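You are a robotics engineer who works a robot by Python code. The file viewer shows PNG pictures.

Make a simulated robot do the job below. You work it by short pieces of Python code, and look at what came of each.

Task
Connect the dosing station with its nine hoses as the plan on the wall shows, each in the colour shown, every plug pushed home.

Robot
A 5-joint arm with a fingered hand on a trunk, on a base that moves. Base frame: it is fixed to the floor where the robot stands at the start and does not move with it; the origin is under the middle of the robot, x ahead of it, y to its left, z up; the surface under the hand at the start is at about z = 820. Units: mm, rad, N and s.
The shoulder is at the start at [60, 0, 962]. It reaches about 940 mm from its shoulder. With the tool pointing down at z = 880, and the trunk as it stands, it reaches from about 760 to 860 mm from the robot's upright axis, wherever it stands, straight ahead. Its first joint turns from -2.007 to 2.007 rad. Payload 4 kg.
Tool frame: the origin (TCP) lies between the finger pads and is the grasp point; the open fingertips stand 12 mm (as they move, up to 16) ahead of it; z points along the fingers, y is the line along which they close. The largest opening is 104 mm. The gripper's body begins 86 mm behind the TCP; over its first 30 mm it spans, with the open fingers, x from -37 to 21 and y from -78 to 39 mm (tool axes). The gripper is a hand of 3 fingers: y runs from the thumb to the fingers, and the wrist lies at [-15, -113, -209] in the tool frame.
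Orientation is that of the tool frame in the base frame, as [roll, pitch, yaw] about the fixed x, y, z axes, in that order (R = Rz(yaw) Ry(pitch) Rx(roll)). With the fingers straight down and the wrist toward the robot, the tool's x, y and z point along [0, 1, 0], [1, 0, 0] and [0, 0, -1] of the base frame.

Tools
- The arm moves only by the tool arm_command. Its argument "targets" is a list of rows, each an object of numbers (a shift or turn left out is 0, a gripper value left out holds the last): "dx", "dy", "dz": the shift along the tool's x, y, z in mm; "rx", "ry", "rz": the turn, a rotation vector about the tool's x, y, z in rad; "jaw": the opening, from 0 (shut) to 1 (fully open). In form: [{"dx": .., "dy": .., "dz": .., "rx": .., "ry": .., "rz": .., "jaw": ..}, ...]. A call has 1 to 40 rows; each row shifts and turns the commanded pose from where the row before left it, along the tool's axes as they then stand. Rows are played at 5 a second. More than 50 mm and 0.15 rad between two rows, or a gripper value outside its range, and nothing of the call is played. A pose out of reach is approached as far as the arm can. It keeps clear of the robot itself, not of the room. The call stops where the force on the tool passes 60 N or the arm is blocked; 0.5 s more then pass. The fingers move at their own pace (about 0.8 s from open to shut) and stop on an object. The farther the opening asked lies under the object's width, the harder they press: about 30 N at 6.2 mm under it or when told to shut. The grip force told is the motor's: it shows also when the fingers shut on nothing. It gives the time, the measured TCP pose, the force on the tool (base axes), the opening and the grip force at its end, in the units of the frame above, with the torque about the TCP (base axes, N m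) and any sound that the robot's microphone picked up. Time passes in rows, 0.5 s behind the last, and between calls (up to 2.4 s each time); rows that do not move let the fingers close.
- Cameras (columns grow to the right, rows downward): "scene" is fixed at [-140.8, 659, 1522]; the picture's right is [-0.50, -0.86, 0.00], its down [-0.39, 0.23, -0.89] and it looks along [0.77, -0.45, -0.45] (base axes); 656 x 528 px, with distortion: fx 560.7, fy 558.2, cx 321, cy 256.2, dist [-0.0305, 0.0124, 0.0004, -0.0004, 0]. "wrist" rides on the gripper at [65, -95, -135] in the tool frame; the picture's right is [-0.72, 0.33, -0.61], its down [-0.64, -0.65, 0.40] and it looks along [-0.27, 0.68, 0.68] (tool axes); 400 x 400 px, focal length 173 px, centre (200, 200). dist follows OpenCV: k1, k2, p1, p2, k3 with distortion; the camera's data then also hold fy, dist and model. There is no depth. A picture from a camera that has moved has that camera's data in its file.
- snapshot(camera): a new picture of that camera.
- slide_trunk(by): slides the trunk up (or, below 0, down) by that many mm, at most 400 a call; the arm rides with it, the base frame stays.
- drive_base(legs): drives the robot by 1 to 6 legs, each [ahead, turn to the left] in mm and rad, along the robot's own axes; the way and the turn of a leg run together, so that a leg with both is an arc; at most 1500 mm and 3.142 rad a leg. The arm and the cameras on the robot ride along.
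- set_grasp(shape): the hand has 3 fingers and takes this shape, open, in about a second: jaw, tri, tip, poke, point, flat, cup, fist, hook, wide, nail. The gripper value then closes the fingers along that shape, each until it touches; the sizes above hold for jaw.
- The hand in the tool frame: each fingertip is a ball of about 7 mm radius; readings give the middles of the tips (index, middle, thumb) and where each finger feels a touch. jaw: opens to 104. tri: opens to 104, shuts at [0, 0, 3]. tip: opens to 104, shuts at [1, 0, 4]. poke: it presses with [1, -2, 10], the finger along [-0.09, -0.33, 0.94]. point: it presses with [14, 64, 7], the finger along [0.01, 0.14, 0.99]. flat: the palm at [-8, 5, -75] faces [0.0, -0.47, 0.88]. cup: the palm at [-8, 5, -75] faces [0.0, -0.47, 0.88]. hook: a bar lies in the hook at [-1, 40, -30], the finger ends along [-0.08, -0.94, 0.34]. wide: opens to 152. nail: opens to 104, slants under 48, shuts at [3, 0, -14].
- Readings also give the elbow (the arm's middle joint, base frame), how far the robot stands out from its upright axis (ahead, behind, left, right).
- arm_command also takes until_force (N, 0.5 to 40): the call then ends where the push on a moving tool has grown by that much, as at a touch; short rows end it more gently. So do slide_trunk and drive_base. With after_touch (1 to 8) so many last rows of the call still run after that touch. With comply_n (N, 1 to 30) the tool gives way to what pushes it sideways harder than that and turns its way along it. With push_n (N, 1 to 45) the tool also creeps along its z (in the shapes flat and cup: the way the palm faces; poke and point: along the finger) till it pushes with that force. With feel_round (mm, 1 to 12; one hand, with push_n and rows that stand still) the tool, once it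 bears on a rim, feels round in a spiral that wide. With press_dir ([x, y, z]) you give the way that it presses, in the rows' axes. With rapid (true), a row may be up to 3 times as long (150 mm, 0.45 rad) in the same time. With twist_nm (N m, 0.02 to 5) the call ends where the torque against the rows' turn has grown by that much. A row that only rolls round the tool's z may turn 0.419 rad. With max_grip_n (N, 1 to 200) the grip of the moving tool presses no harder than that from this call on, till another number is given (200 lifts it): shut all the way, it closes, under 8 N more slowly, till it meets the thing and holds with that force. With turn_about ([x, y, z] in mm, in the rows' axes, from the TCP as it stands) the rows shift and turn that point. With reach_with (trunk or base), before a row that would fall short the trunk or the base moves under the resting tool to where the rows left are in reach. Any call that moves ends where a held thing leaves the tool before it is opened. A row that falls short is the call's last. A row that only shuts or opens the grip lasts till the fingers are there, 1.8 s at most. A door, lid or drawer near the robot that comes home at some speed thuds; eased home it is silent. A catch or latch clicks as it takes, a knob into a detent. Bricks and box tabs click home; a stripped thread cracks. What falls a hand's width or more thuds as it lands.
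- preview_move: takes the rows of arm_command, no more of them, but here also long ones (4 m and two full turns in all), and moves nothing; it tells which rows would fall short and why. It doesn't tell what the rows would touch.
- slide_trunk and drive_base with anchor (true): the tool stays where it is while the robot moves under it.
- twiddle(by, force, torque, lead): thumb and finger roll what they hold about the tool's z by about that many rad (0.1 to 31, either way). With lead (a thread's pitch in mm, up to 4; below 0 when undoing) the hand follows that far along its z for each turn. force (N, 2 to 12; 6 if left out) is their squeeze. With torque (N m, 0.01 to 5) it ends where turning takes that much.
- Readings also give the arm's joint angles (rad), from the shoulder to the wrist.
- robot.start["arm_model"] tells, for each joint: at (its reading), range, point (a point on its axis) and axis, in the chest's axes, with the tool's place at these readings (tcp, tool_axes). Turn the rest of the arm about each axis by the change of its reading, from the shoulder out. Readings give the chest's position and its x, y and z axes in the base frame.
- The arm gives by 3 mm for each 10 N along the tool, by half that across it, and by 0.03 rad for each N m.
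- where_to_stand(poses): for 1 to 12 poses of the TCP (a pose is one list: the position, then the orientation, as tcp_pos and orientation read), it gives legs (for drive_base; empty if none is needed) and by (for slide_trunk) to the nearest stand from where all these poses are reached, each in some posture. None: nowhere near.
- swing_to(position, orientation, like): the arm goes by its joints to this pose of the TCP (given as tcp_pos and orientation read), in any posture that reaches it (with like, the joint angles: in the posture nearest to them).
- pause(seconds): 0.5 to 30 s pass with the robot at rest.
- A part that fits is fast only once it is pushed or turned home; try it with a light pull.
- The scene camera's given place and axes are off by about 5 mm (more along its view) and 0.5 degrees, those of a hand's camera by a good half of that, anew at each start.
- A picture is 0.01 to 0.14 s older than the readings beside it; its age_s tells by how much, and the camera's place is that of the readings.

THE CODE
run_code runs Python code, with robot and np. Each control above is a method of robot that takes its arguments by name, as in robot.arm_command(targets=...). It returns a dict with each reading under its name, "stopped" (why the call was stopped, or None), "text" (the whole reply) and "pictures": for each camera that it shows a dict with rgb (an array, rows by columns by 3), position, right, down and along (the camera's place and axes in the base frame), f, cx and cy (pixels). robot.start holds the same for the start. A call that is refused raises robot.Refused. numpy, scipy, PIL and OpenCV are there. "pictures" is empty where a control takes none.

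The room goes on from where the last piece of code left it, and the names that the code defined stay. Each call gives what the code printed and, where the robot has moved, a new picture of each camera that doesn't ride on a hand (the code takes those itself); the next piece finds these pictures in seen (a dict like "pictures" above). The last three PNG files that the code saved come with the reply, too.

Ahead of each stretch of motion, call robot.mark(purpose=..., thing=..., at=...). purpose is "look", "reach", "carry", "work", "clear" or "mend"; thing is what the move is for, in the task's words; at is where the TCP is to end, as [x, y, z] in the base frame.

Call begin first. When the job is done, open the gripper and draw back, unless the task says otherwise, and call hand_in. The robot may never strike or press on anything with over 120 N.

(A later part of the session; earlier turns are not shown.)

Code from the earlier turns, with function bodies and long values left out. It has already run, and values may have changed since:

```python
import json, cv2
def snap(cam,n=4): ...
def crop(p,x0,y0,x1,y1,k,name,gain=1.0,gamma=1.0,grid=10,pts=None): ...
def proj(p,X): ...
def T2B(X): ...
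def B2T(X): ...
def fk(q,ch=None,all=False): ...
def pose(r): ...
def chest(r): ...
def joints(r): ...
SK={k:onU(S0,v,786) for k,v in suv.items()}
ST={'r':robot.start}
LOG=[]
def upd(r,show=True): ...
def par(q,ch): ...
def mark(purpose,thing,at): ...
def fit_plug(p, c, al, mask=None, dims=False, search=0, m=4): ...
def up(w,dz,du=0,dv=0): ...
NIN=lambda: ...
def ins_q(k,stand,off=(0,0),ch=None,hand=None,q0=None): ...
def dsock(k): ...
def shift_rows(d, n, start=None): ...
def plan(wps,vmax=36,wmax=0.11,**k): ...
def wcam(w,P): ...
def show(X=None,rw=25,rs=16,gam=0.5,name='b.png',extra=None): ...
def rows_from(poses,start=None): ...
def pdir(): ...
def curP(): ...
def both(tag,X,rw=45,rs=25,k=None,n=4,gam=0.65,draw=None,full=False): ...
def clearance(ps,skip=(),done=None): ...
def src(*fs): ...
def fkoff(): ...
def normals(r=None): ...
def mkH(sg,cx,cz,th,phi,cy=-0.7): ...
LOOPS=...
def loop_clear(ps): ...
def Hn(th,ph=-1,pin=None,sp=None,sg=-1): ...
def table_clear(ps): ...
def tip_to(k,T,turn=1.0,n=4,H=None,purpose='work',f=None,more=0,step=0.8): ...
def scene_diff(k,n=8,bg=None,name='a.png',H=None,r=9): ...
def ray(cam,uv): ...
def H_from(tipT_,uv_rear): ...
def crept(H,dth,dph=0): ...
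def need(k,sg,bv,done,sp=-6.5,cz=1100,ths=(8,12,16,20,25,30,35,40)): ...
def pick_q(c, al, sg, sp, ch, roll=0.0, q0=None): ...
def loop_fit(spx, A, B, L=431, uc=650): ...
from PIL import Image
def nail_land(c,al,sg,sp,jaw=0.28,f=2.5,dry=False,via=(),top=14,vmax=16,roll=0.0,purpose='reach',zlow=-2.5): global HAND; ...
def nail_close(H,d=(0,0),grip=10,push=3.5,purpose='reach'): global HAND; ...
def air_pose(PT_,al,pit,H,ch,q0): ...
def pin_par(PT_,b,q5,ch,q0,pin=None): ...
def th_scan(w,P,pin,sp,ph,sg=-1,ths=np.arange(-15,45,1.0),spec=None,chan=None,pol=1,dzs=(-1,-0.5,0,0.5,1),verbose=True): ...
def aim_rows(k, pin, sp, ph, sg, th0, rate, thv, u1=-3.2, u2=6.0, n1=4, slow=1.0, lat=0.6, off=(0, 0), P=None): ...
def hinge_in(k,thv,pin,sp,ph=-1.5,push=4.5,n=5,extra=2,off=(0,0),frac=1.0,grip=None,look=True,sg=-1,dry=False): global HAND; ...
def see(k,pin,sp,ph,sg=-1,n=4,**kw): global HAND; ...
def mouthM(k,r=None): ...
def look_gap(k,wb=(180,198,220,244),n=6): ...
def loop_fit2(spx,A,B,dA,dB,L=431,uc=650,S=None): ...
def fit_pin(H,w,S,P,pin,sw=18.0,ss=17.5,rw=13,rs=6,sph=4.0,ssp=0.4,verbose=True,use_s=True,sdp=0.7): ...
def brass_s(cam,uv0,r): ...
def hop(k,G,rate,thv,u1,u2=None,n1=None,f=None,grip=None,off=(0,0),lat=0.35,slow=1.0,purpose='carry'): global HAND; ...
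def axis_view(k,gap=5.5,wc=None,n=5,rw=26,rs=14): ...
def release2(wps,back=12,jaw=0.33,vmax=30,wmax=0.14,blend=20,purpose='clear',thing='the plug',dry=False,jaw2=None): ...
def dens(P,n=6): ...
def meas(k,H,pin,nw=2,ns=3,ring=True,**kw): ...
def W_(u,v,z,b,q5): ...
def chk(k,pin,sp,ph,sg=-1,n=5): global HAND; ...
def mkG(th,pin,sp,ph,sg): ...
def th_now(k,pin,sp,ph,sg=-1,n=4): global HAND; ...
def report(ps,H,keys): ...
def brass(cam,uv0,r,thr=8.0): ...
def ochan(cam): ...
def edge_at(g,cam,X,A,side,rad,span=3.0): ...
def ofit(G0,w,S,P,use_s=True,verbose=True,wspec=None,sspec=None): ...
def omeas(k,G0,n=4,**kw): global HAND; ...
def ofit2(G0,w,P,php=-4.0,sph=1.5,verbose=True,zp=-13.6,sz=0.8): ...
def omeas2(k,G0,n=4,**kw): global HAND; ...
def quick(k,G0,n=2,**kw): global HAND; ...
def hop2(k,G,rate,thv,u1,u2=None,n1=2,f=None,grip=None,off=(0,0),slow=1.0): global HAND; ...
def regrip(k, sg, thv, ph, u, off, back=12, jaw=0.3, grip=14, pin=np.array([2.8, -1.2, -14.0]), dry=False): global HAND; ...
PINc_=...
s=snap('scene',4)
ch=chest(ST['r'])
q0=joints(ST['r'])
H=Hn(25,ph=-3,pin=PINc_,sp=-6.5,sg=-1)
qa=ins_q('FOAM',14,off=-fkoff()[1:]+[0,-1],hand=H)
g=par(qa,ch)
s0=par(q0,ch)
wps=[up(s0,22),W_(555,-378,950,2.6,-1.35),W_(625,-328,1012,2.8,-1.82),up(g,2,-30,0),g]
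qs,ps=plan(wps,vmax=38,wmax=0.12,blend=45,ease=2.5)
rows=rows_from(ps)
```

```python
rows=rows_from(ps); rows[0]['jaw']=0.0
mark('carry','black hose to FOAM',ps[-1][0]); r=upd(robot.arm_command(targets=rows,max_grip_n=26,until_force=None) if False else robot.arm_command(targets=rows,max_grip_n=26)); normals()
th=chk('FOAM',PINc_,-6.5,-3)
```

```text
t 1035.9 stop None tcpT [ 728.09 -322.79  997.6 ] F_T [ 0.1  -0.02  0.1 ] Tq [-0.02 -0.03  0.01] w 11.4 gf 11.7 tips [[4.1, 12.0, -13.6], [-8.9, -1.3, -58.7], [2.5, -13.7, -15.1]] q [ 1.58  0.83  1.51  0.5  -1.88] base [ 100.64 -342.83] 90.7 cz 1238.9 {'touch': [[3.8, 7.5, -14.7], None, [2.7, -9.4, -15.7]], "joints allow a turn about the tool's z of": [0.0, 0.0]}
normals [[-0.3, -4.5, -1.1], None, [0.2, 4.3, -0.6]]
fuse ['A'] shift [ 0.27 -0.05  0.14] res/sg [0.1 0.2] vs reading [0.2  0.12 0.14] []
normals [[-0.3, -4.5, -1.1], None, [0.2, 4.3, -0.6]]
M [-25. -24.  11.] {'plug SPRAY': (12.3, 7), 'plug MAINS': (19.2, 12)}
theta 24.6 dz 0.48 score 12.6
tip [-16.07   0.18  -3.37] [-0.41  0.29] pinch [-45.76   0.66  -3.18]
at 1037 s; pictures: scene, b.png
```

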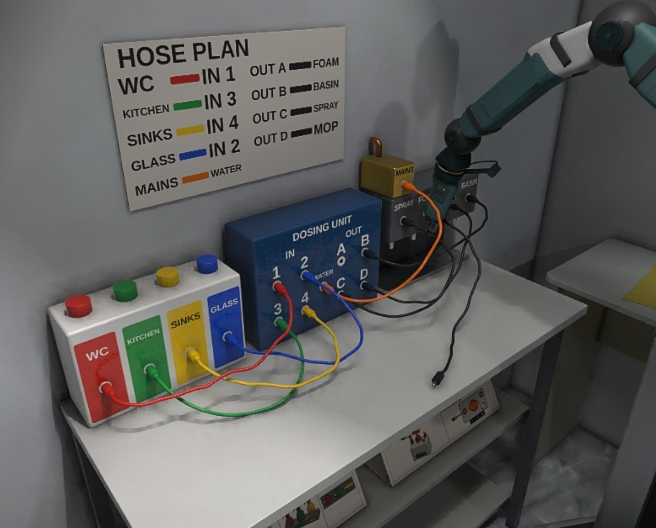

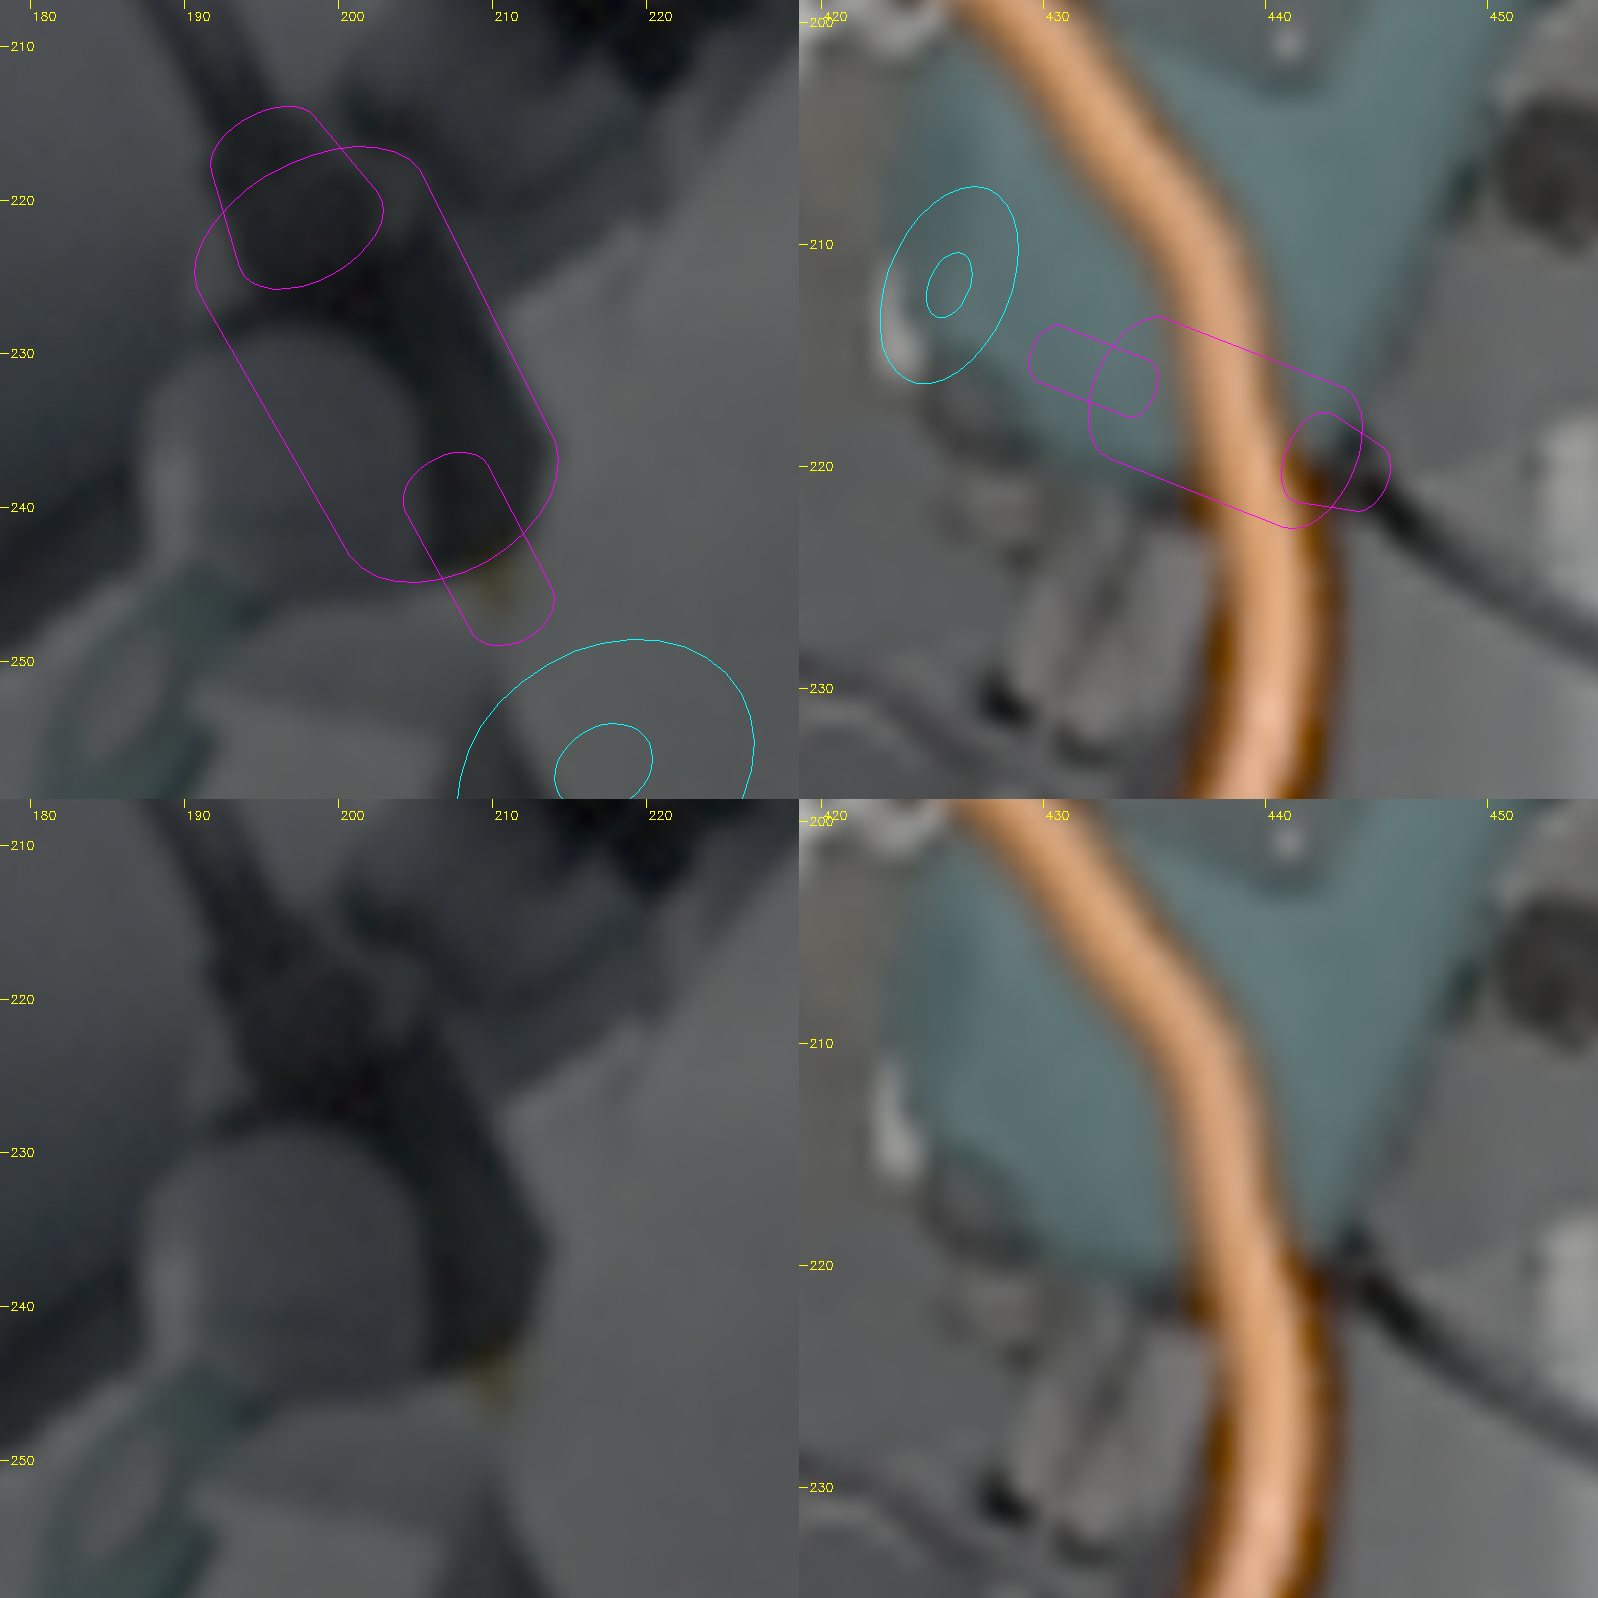

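```python
w=ST['W']; cam=wcam(w,curP()); o=crop(cam,0,0,400,400,3.0,None,gamma=0.6)
for k in SK:
    X=T2B(SK[k])
    if (X-cam['position'])@cam['along']>20:
        u=proj(cam,X)[0]*3
        if 0<u.min() and u.max()<1200: cv2.circle(o,(int(u[0]),int(u[1])),6,(0,255,255),1); cv2.putText(o,k,(int(u[0])+8,int(u[1])),0,0.5,(0,255,255),1)
Image.fromarray(o).save('a.png'); print(B2T(cam['position']))
```

```text
[ 615.   -338.78 1142.65]
at 1037 s; pictures: a.png
```

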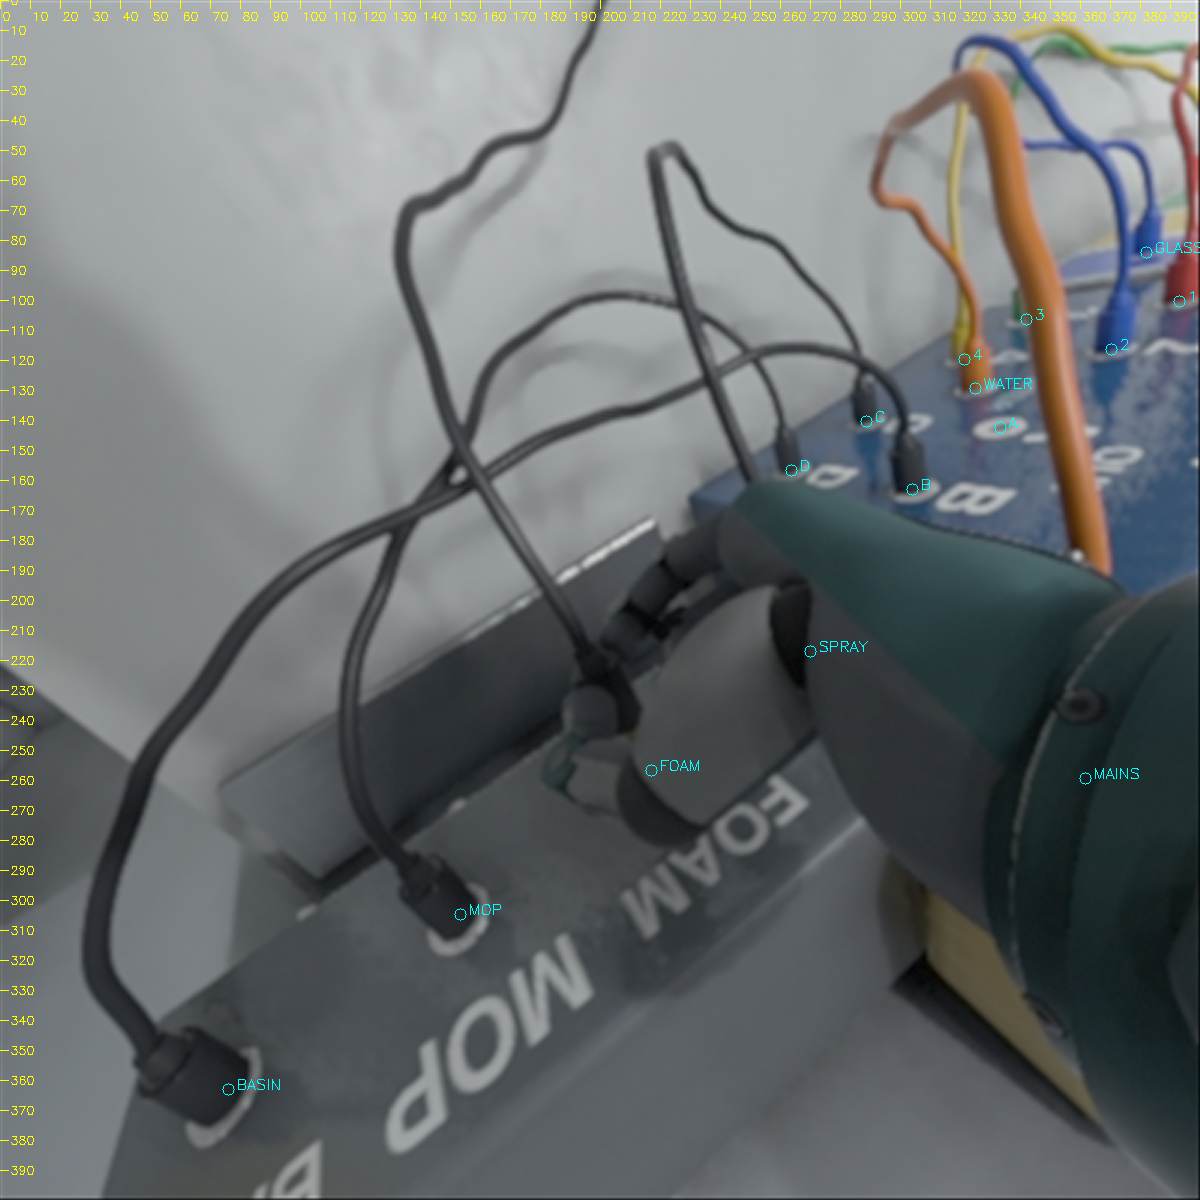

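```python
k='FOAM'; pinF=PINc_+[0,0,0.3]
G=th_now(k,pinF,-6.5,-3); print('theta now',G['th'])
assert 12<G['th']<30
rate=float(np.clip((G['th']-24.6)/2.6,-1.5,0))
r=hop(k,G,rate,27,u1=-3,u2=5,n1=3,f=2.5,off=(-0.6,-1.5))
th=chk(k,G['pin'],-6.5,-3)
```

```text
t 1035.9 theta 23.8 pin [  2.9  -0.9 -13.2] tip [-16.16   0.38  -3.26] dir [0.14 0.93]
theta now 23.77724696815986
  hop 1041.9 11 rows F [-1.3  0.5 -1.5] w 11.7 15.5 q5 -1.906 stopped in row 8: the force on
fuse ['A'] shift [ 0.45 -0.13  0.12] res/sg [0.1 0.4] vs reading [-0.52 -0.18 -0.31] []
normals [[-0.1, -2.7, 0.0], None, [-1.8, 4.8, 0.7]]
M [ 27.  -1. -39.] {'disp': (18.3, 1), 'plug SPRAY': (13.8, 7), 'plug MAINS': (17.4, 12)}
theta 24.6 dz -0.04 score 13.6
tip [-0.6   0.42 -0.53] [1.22 1.62] pinch [-30.06  -0.24  -1.4 ]
at 1043 s; pictures: scene, b.png
```

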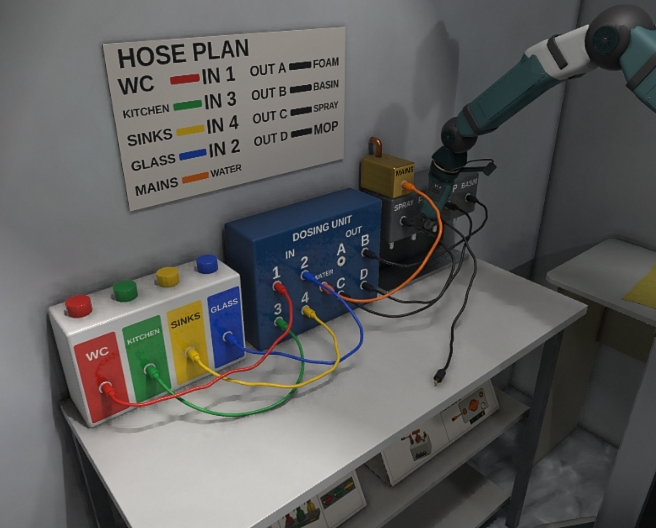

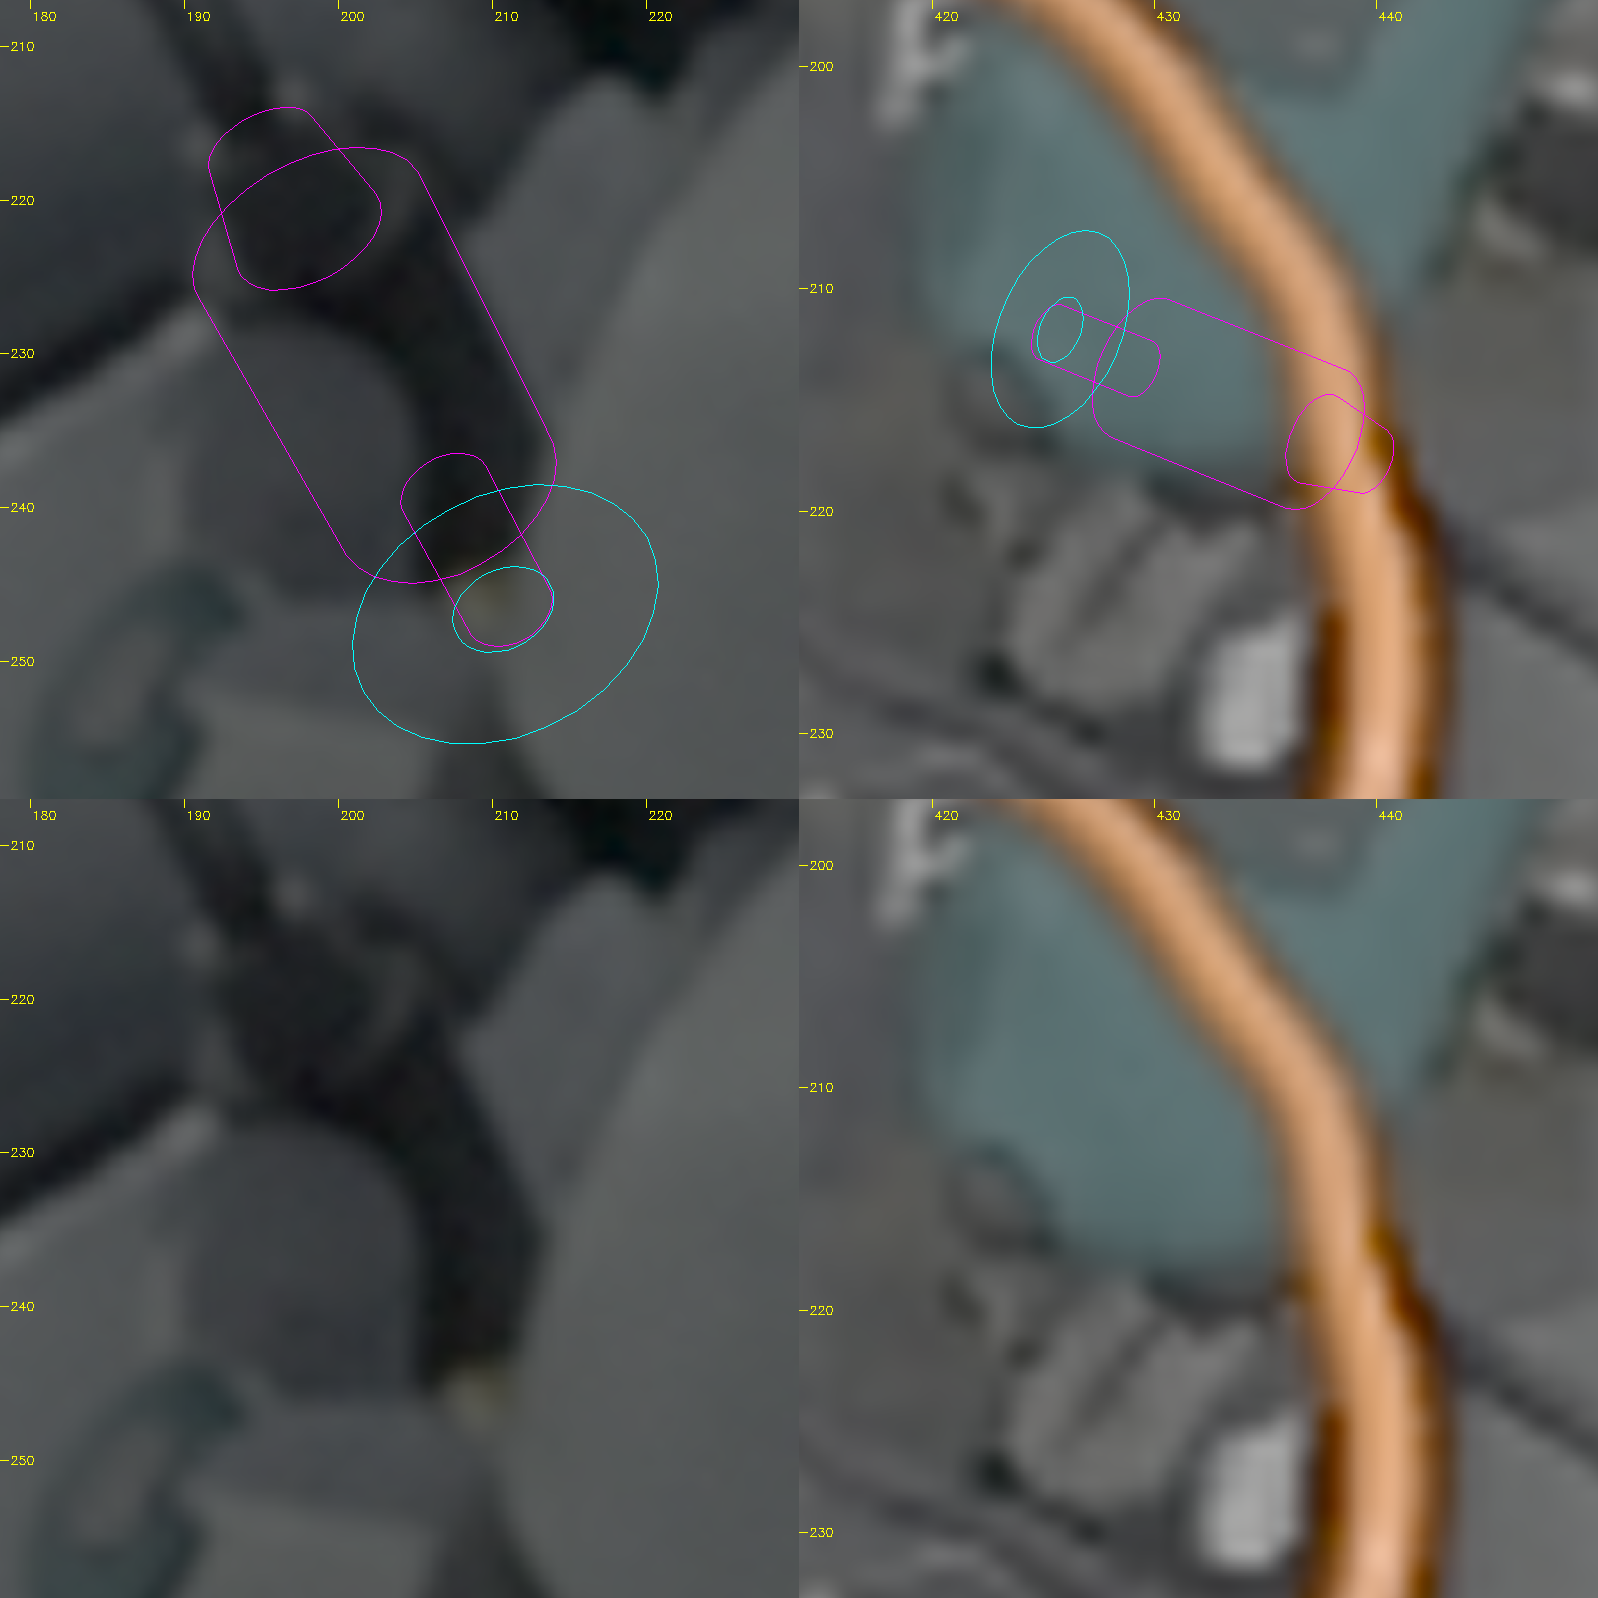

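```python
G=th_now(k,pinF,-6.5,-3)
off=(G['tip'][1]+0.1,G['tip'][2]-1.4); print(off)
r=hop(k,G,-0.3,27,u1=-1.0,u2=6,n1=2,f=3.0,off=off)
th=chk(k,G['pin'],-6.5,-3)
```

```text
t 1041.9 theta 23.3 pin [  2.9  -0.9 -13.5] tip [-0.75  1.    0.23] dir [2.1  2.64]
(np.float64(1.1024648486291881), np.float64(-1.1682910774702804))
  hop 1047.1 9 rows F [ 0.7  0.4 -0.4] w 10.9 18.2 q5 -1.908 stopped in row 5: the force on
fuse ['A'] shift [0.1  0.11 0.27] res/sg [0.2 0.1] vs reading [-0.72 -0.44 -0.66] []
normals [[-1.5, -3.0, 0.8], None, [0.3, 4.9, 0.8]]
M [ -2. -76. -14.] {'disp': (18.1, 1), 'plug SPRAY': (13.0, 7), 'plug MAINS': (18.7, 12)}
theta 4.1 dz 0.5 score 12.5
tip [-2.54  6.35  5.74] [14.98 17.12] pinch [-30.    -0.65  -2.59]
at 1047 s; pictures: scene, b.png
```

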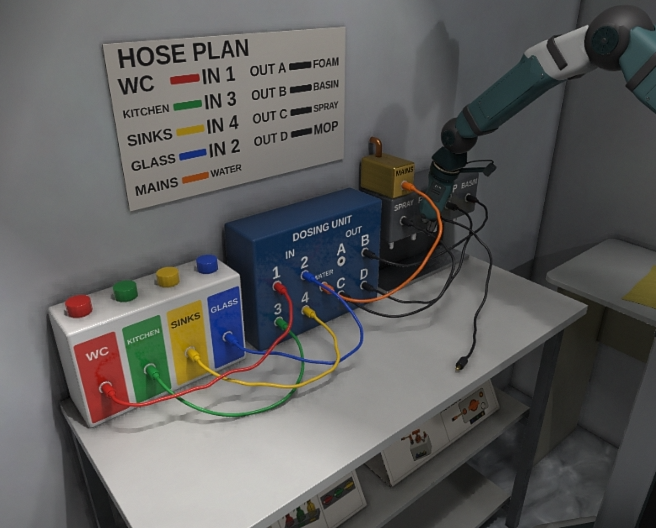

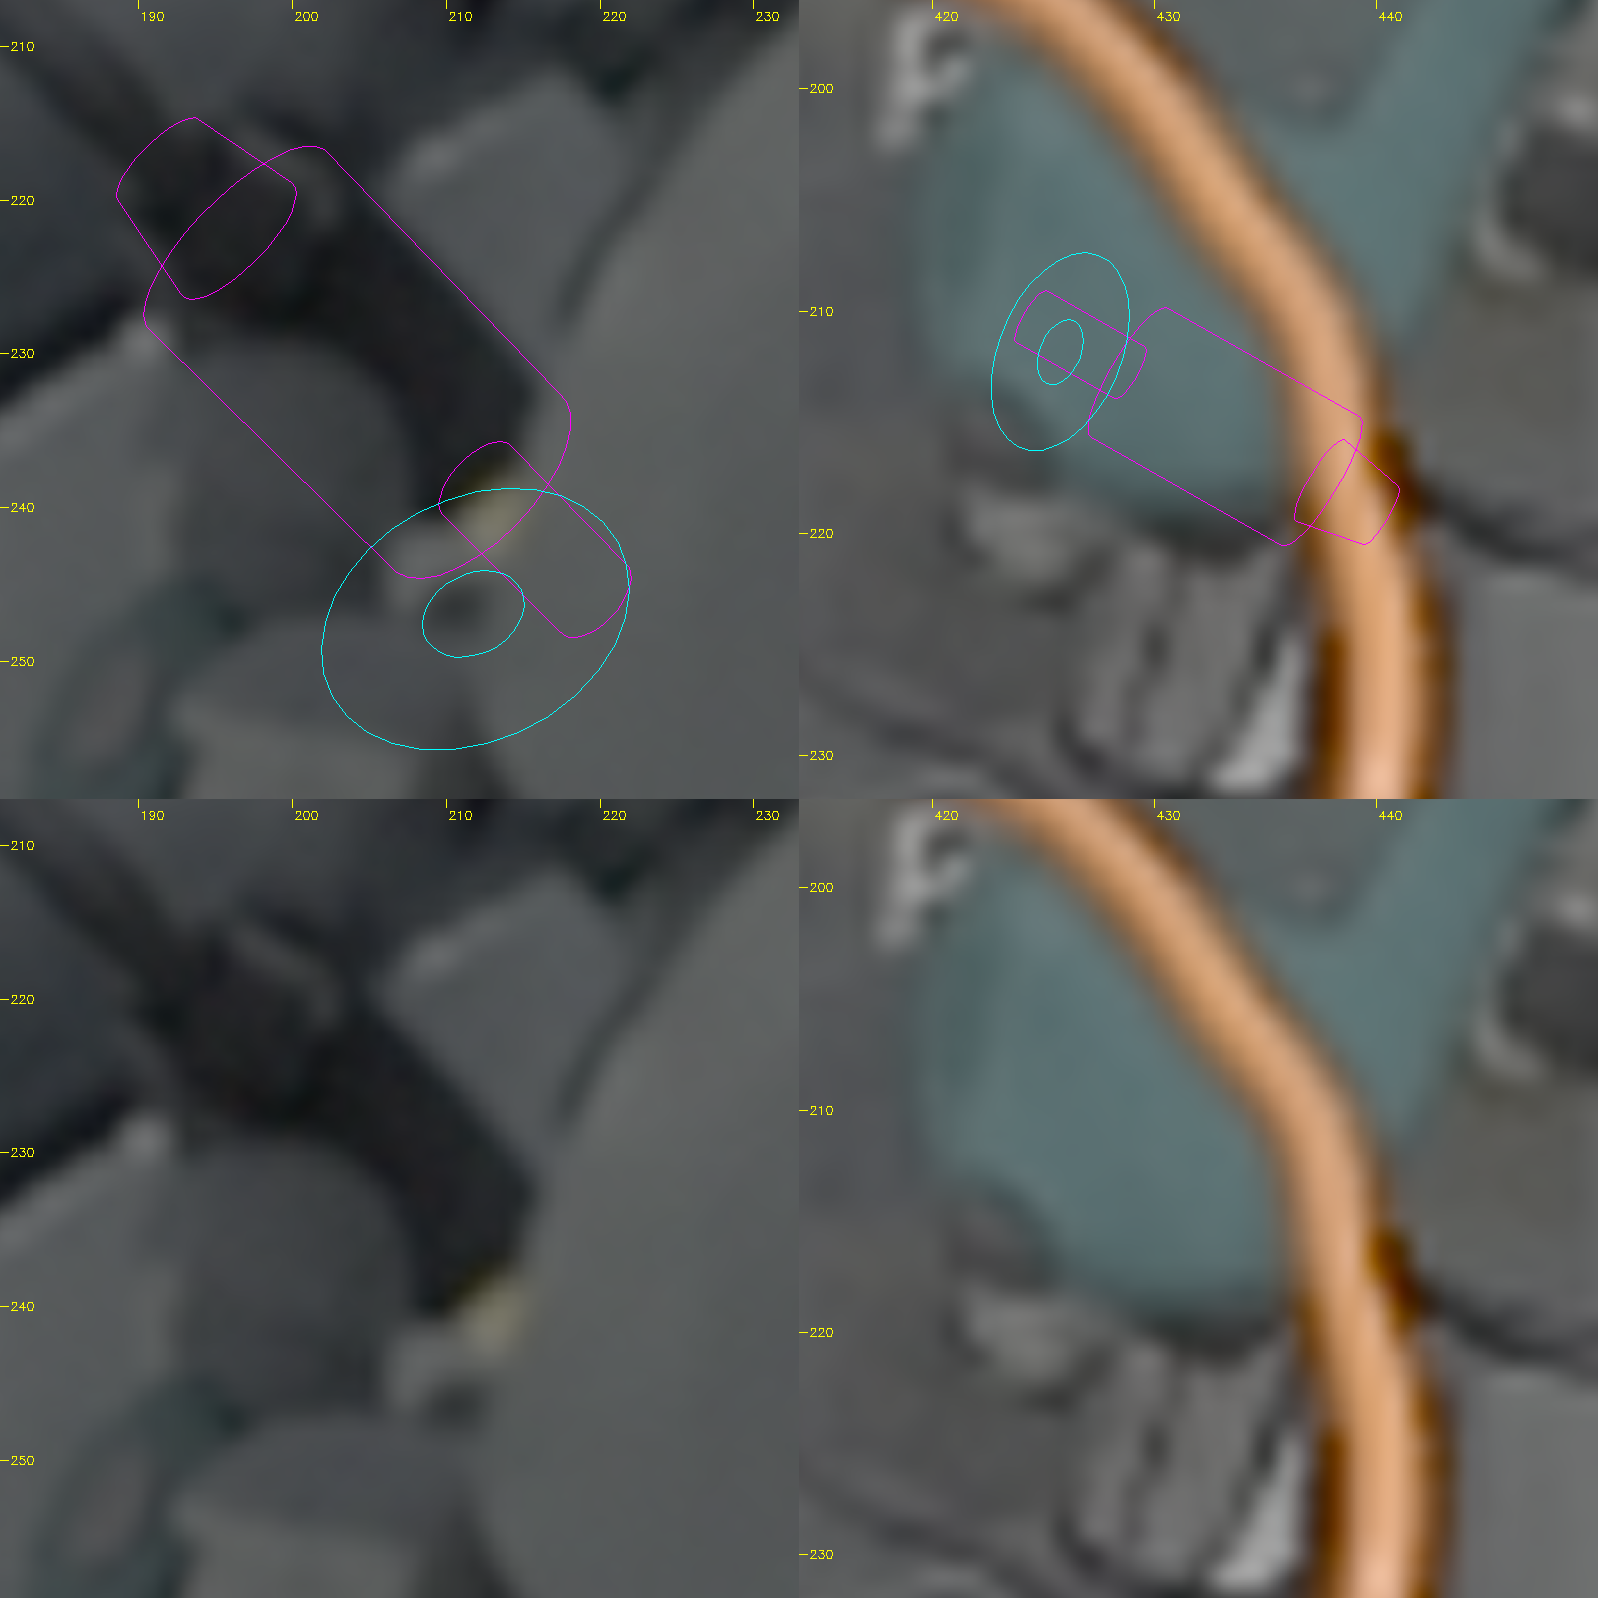

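```python
for L in LOG[-4:]: print(L['t'],L['fingertips'],L.get('touch'),L['width'],L['gripper_force'],B2T(L['force']),B2T(L['wrist_torque']))
print(ST['r']['text'][:700])
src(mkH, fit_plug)
```

```text
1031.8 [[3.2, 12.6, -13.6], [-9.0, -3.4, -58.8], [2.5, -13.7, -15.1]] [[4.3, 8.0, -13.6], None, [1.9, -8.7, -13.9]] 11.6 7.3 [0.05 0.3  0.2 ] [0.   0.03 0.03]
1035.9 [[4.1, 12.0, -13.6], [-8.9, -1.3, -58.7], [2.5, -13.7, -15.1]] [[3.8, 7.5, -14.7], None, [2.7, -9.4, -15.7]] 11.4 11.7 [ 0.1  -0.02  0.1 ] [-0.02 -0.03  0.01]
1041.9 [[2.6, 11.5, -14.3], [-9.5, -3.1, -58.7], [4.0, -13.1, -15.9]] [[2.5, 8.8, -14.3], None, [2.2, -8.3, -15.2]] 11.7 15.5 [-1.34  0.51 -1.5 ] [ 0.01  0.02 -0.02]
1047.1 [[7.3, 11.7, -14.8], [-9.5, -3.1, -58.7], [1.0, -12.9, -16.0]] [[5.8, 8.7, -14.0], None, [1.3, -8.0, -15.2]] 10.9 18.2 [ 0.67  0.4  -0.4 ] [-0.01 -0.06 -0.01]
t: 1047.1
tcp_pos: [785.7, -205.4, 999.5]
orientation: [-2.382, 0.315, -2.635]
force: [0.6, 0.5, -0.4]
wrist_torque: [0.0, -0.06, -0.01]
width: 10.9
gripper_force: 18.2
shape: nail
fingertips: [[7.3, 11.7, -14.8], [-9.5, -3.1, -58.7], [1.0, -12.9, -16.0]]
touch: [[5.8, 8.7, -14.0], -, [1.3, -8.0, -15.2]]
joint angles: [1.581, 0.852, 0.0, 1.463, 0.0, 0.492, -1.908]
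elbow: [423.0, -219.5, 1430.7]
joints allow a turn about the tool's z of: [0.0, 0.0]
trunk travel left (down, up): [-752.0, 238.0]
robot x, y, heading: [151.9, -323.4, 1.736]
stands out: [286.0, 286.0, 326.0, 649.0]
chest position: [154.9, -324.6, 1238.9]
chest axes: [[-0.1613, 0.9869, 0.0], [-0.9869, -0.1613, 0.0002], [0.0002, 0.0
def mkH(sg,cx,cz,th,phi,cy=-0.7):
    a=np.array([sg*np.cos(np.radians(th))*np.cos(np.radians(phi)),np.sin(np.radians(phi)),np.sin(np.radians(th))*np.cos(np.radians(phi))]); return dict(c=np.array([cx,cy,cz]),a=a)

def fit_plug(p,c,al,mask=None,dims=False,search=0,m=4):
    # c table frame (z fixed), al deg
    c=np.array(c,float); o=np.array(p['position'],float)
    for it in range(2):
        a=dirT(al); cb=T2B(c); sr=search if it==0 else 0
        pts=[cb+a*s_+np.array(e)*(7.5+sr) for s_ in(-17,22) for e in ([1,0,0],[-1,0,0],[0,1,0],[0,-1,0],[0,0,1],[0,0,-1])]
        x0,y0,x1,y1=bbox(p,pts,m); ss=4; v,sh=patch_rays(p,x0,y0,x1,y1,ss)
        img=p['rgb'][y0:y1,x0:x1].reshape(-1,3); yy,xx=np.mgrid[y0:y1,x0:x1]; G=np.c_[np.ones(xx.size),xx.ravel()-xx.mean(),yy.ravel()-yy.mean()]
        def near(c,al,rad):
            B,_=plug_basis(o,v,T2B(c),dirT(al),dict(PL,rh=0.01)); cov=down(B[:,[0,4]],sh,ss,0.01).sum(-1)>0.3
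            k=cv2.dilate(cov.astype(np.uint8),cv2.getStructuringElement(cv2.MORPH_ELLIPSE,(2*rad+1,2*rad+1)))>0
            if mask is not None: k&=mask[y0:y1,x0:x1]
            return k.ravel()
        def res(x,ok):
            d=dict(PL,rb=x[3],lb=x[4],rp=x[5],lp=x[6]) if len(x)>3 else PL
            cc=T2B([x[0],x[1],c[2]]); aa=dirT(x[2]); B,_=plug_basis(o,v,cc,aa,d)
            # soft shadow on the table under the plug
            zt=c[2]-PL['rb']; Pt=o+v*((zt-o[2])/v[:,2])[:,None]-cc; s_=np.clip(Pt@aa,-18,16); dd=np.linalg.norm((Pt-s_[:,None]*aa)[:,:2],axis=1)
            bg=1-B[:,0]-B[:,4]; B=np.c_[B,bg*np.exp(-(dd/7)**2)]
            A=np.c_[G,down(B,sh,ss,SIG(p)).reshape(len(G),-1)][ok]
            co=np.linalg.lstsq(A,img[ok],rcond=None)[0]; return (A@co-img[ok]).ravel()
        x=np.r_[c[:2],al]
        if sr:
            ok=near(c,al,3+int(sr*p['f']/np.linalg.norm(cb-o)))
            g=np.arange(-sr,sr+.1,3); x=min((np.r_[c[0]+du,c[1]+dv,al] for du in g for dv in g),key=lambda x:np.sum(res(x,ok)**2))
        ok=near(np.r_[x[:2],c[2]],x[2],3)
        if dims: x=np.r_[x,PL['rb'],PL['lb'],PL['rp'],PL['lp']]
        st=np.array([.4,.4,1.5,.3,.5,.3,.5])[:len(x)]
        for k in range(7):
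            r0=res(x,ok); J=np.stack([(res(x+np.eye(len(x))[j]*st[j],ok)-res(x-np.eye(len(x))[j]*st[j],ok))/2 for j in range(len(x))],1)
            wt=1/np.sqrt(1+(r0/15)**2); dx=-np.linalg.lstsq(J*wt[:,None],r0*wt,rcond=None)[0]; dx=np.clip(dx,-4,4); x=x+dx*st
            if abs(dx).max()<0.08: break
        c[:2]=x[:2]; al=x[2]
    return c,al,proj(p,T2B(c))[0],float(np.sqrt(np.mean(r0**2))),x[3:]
at 1047 s; pictures: none, as the robot has not moved
```

```python
pin2=np.array([3.7,-0.6,-14.2]); p,R=curP()
for ph in (5,9,13,17):
  for sp in (-6.5,-5):
    H,th=th_scan(ST['W'],curP(),pin2,sp,ph,sg=-1,ths=np.arange(-10,68,1.0),dzs=(-1,-0.5,0,0.5,1))
    a=B2T(R@H['a']); print('  ph',ph,'sp',sp,'tip',(B2T(p+R@(H['c']+23*H['a']))-SK[k]).round(1),np.degrees([np.arctan2(a[1],a[0]),np.arcsin(a[2])]).round(1),'pin px',proj(wcam(ST['W'],curP()),p+R@(H['c']+20*H['a']))[0].round(1))
HAND,th=th_scan(ST['W'],curP(),pin2,-6.5,13,sg=-1,ths=np.arange(-10,68,1.0),dzs=(-1,-0.5,0,0.5,1))
show(p+R@(HAND['c']+4*HAND['a']),rw=26,rs=18,gam=0.5,extra=dsock(k))
```

```text
theta 12.8 dz 0.98 score 12.5
  ph 5 sp -6.5 tip [-2.2  6.8 -0.5] [15.1  5.3] pin px [214.5 240.1]
theta 14.3 dz 0.44 score 13.2
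  ph 5 sp -5 tip [-3.7  6.2 -0.9] [14.1  4.1] pin px [213.5 239.2]
theta 16.7 dz 1.0 score 12.5
  ph 9 sp -6.5 tip [-2.1  7.  -3.4] [15.5 -0.2] pin px [213.4 238.7]
theta 17.9 dz 0.5 score 13.0
  ph 9 sp -5 tip [-3.7  6.5 -3.5] [14.7 -1.2] pin px [212.6 237.9]
theta 21.0 dz 1.0 score 12.6
  ph 13 sp -6.5 tip [-2.3  7.1 -6.4] [15.8 -6. ] pin px [212.2 237.2]
theta 21.9 dz 0.8 score 12.8
  ph 13 sp -5 tip [-3.8  6.5 -6.4] [15.2 -6.7] pin px [211.4 236.6]
theta 25.4 dz 1.0 score 13.0
  ph 17 sp -6.5 tip [-2.8  7.1 -9.3] [ 16.1 -11.9] pin px [210.9 235.7]
theta 26.0 dz 1.0 score 12.9
  ph 17 sp -5 tip [-4.2  6.5 -9.3] [ 15.7 -12.4] pin px [210.1 235.1]
theta 21.0 dz 1.0 score 12.6
at 1047 s; pictures: b.png
```

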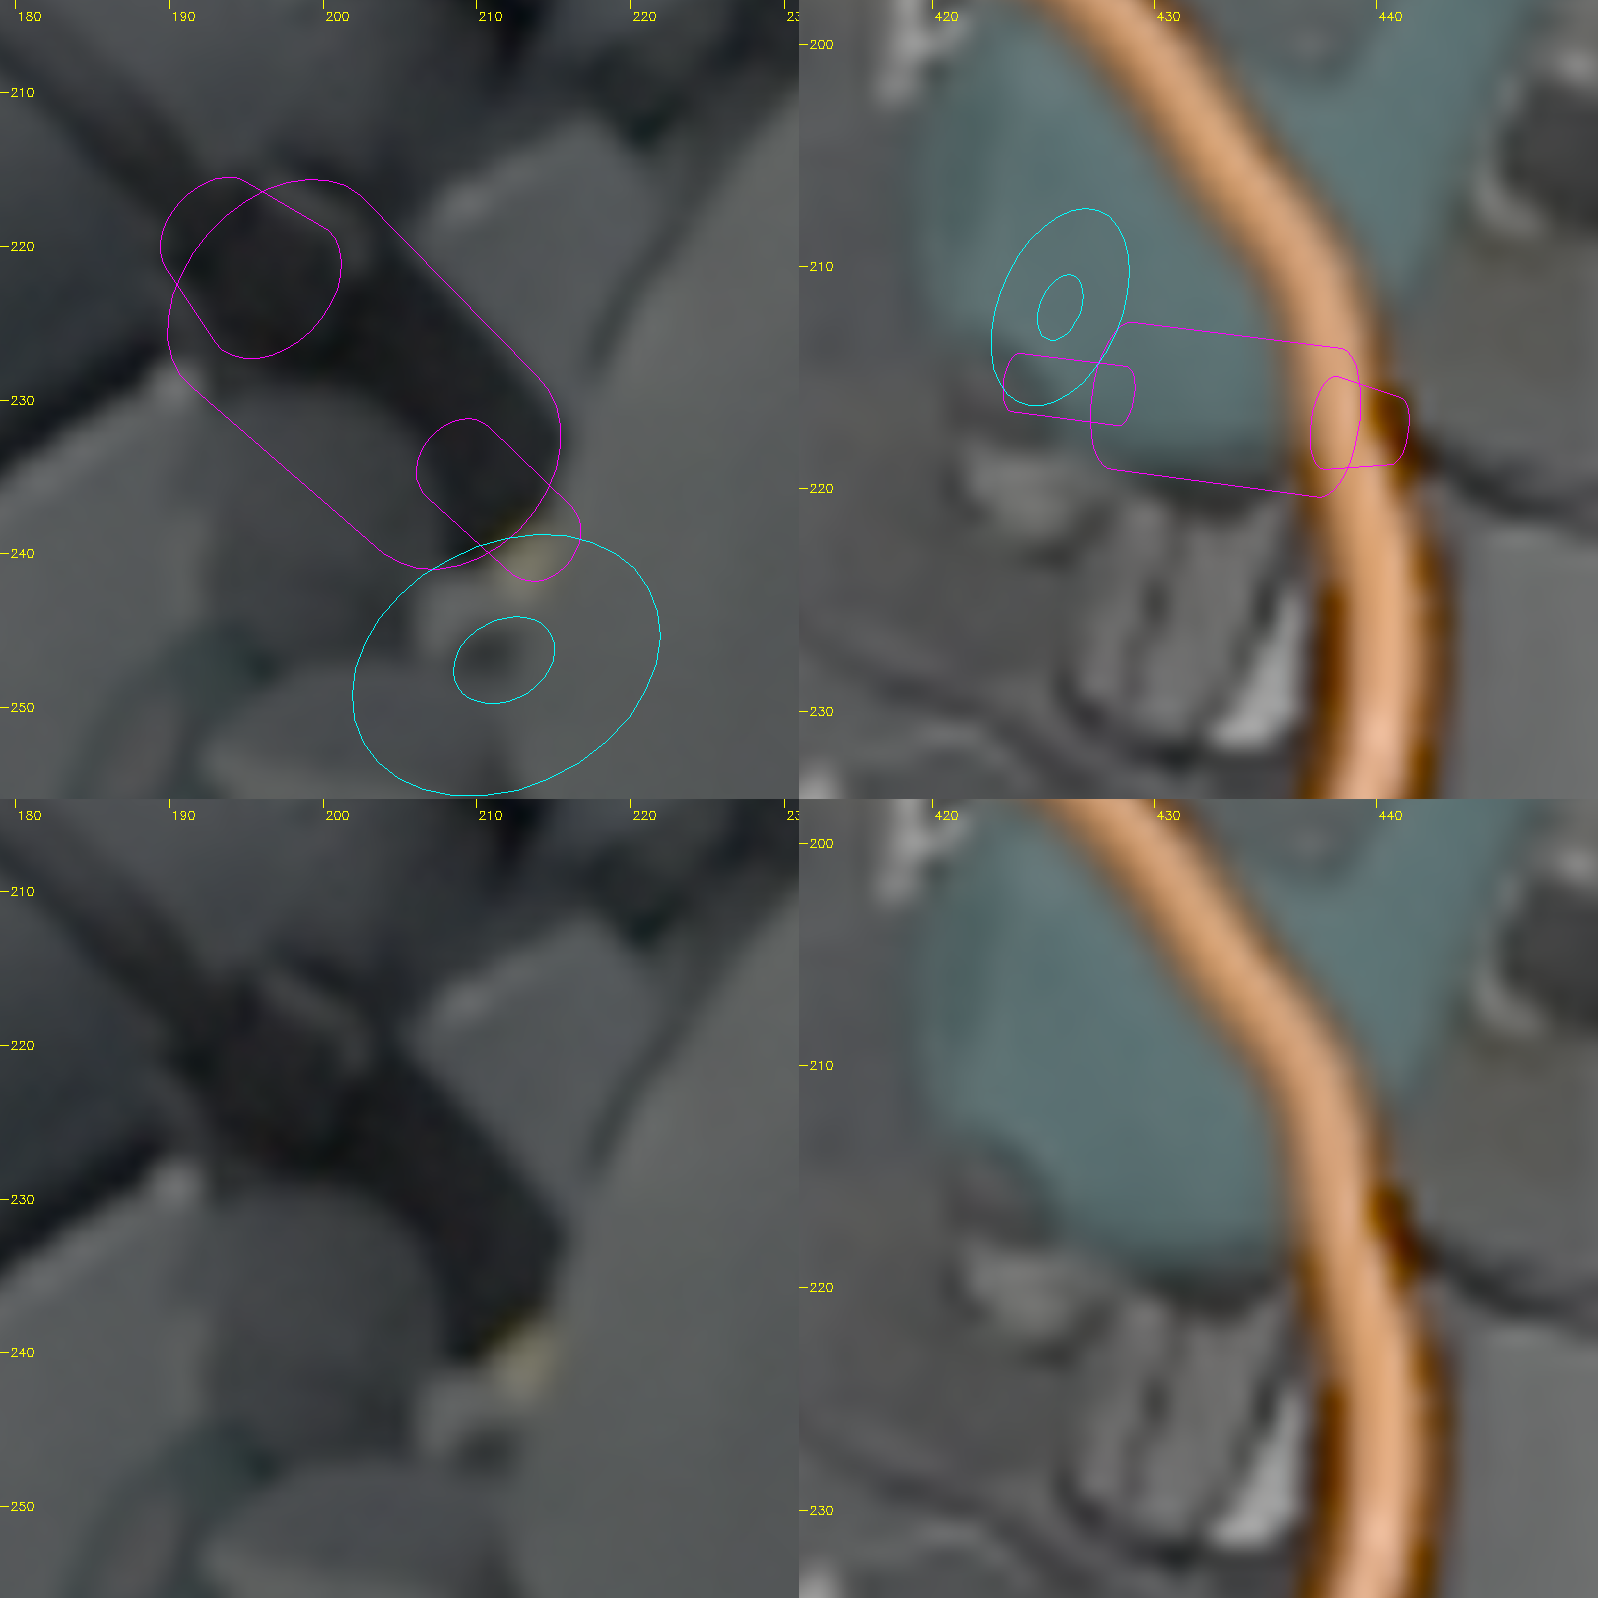

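```python
def phi_tips(r=None,th=22,sg=-1):
    r=r or ST['r']; f=np.array(r['fingertips']); d=f[0]-f[2]
    return float(np.degrees(np.arctan2(-(sg*np.cos(np.radians(th))*d[0]+np.sin(np.radians(th))*d[2]),d[1]))),(f[0]+f[2])/2
rows=shift_rows(-NIN()*3,2)+[{}]
mark('mend','straighten the plug in the pinch before FOAM',pose(ST['r'])[0]-NIN()*3)
r=upd(robot.arm_command(targets=rows,max_grip_n=11)); normals(); print(phi_tips())
ph_=phi_tips()[0]-1.5
th=chk(k,np.array([3.2,-0.8,-13.8]),-6.5,ph_)
```

```text
t 1048.5 stop None tcpT [ 740.69 -325.04  999.6 ] F_T [ 0.05  0.3  -0.1 ] Tq [-0.03 -0.01  0.01] w 11.9 gf 4.9 tips [[2.6, 11.7, -14.0], [-9.2, -2.8, -58.0], [2.2, -15.3, -15.6]] q [ 1.58  0.84  1.48  0.48 -1.91] base [ 100.64 -342.83] 90.7 cz 1238.9 {'touch': [[4.0, 8.4, -14.2], None, [2.4, -9.6, -14.7]], "joints allow a turn about the tool's z of": [0.0, 0.0]}
normals [[1.4, -3.3, -0.2], None, [0.2, 5.7, 0.9]]
(-0.4848741346463468, array([  2.4,  -1.8, -14.8]))
fuse ['A'] shift [ 0.32 -0.1   0.09] res/sg [0.1 0.3] vs reading [ 0.25  0.56 -0.75] []
normals [[1.4, -3.3, -0.2], None, [0.2, 5.7, 0.9]]
M [-27.  -8.   3.] {'disp': (21.5, 1), 'plug SPRAY': (13.5, 7), 'plug MAINS': (19.5, 12)}
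theta 17.7 dz 0.49 score 12.0
tip [-4.4   1.68  0.27] [6.56 6.18] pinch [-33.75  -1.39  -2.57]
at 1048 s; pictures: scene, b.png
```

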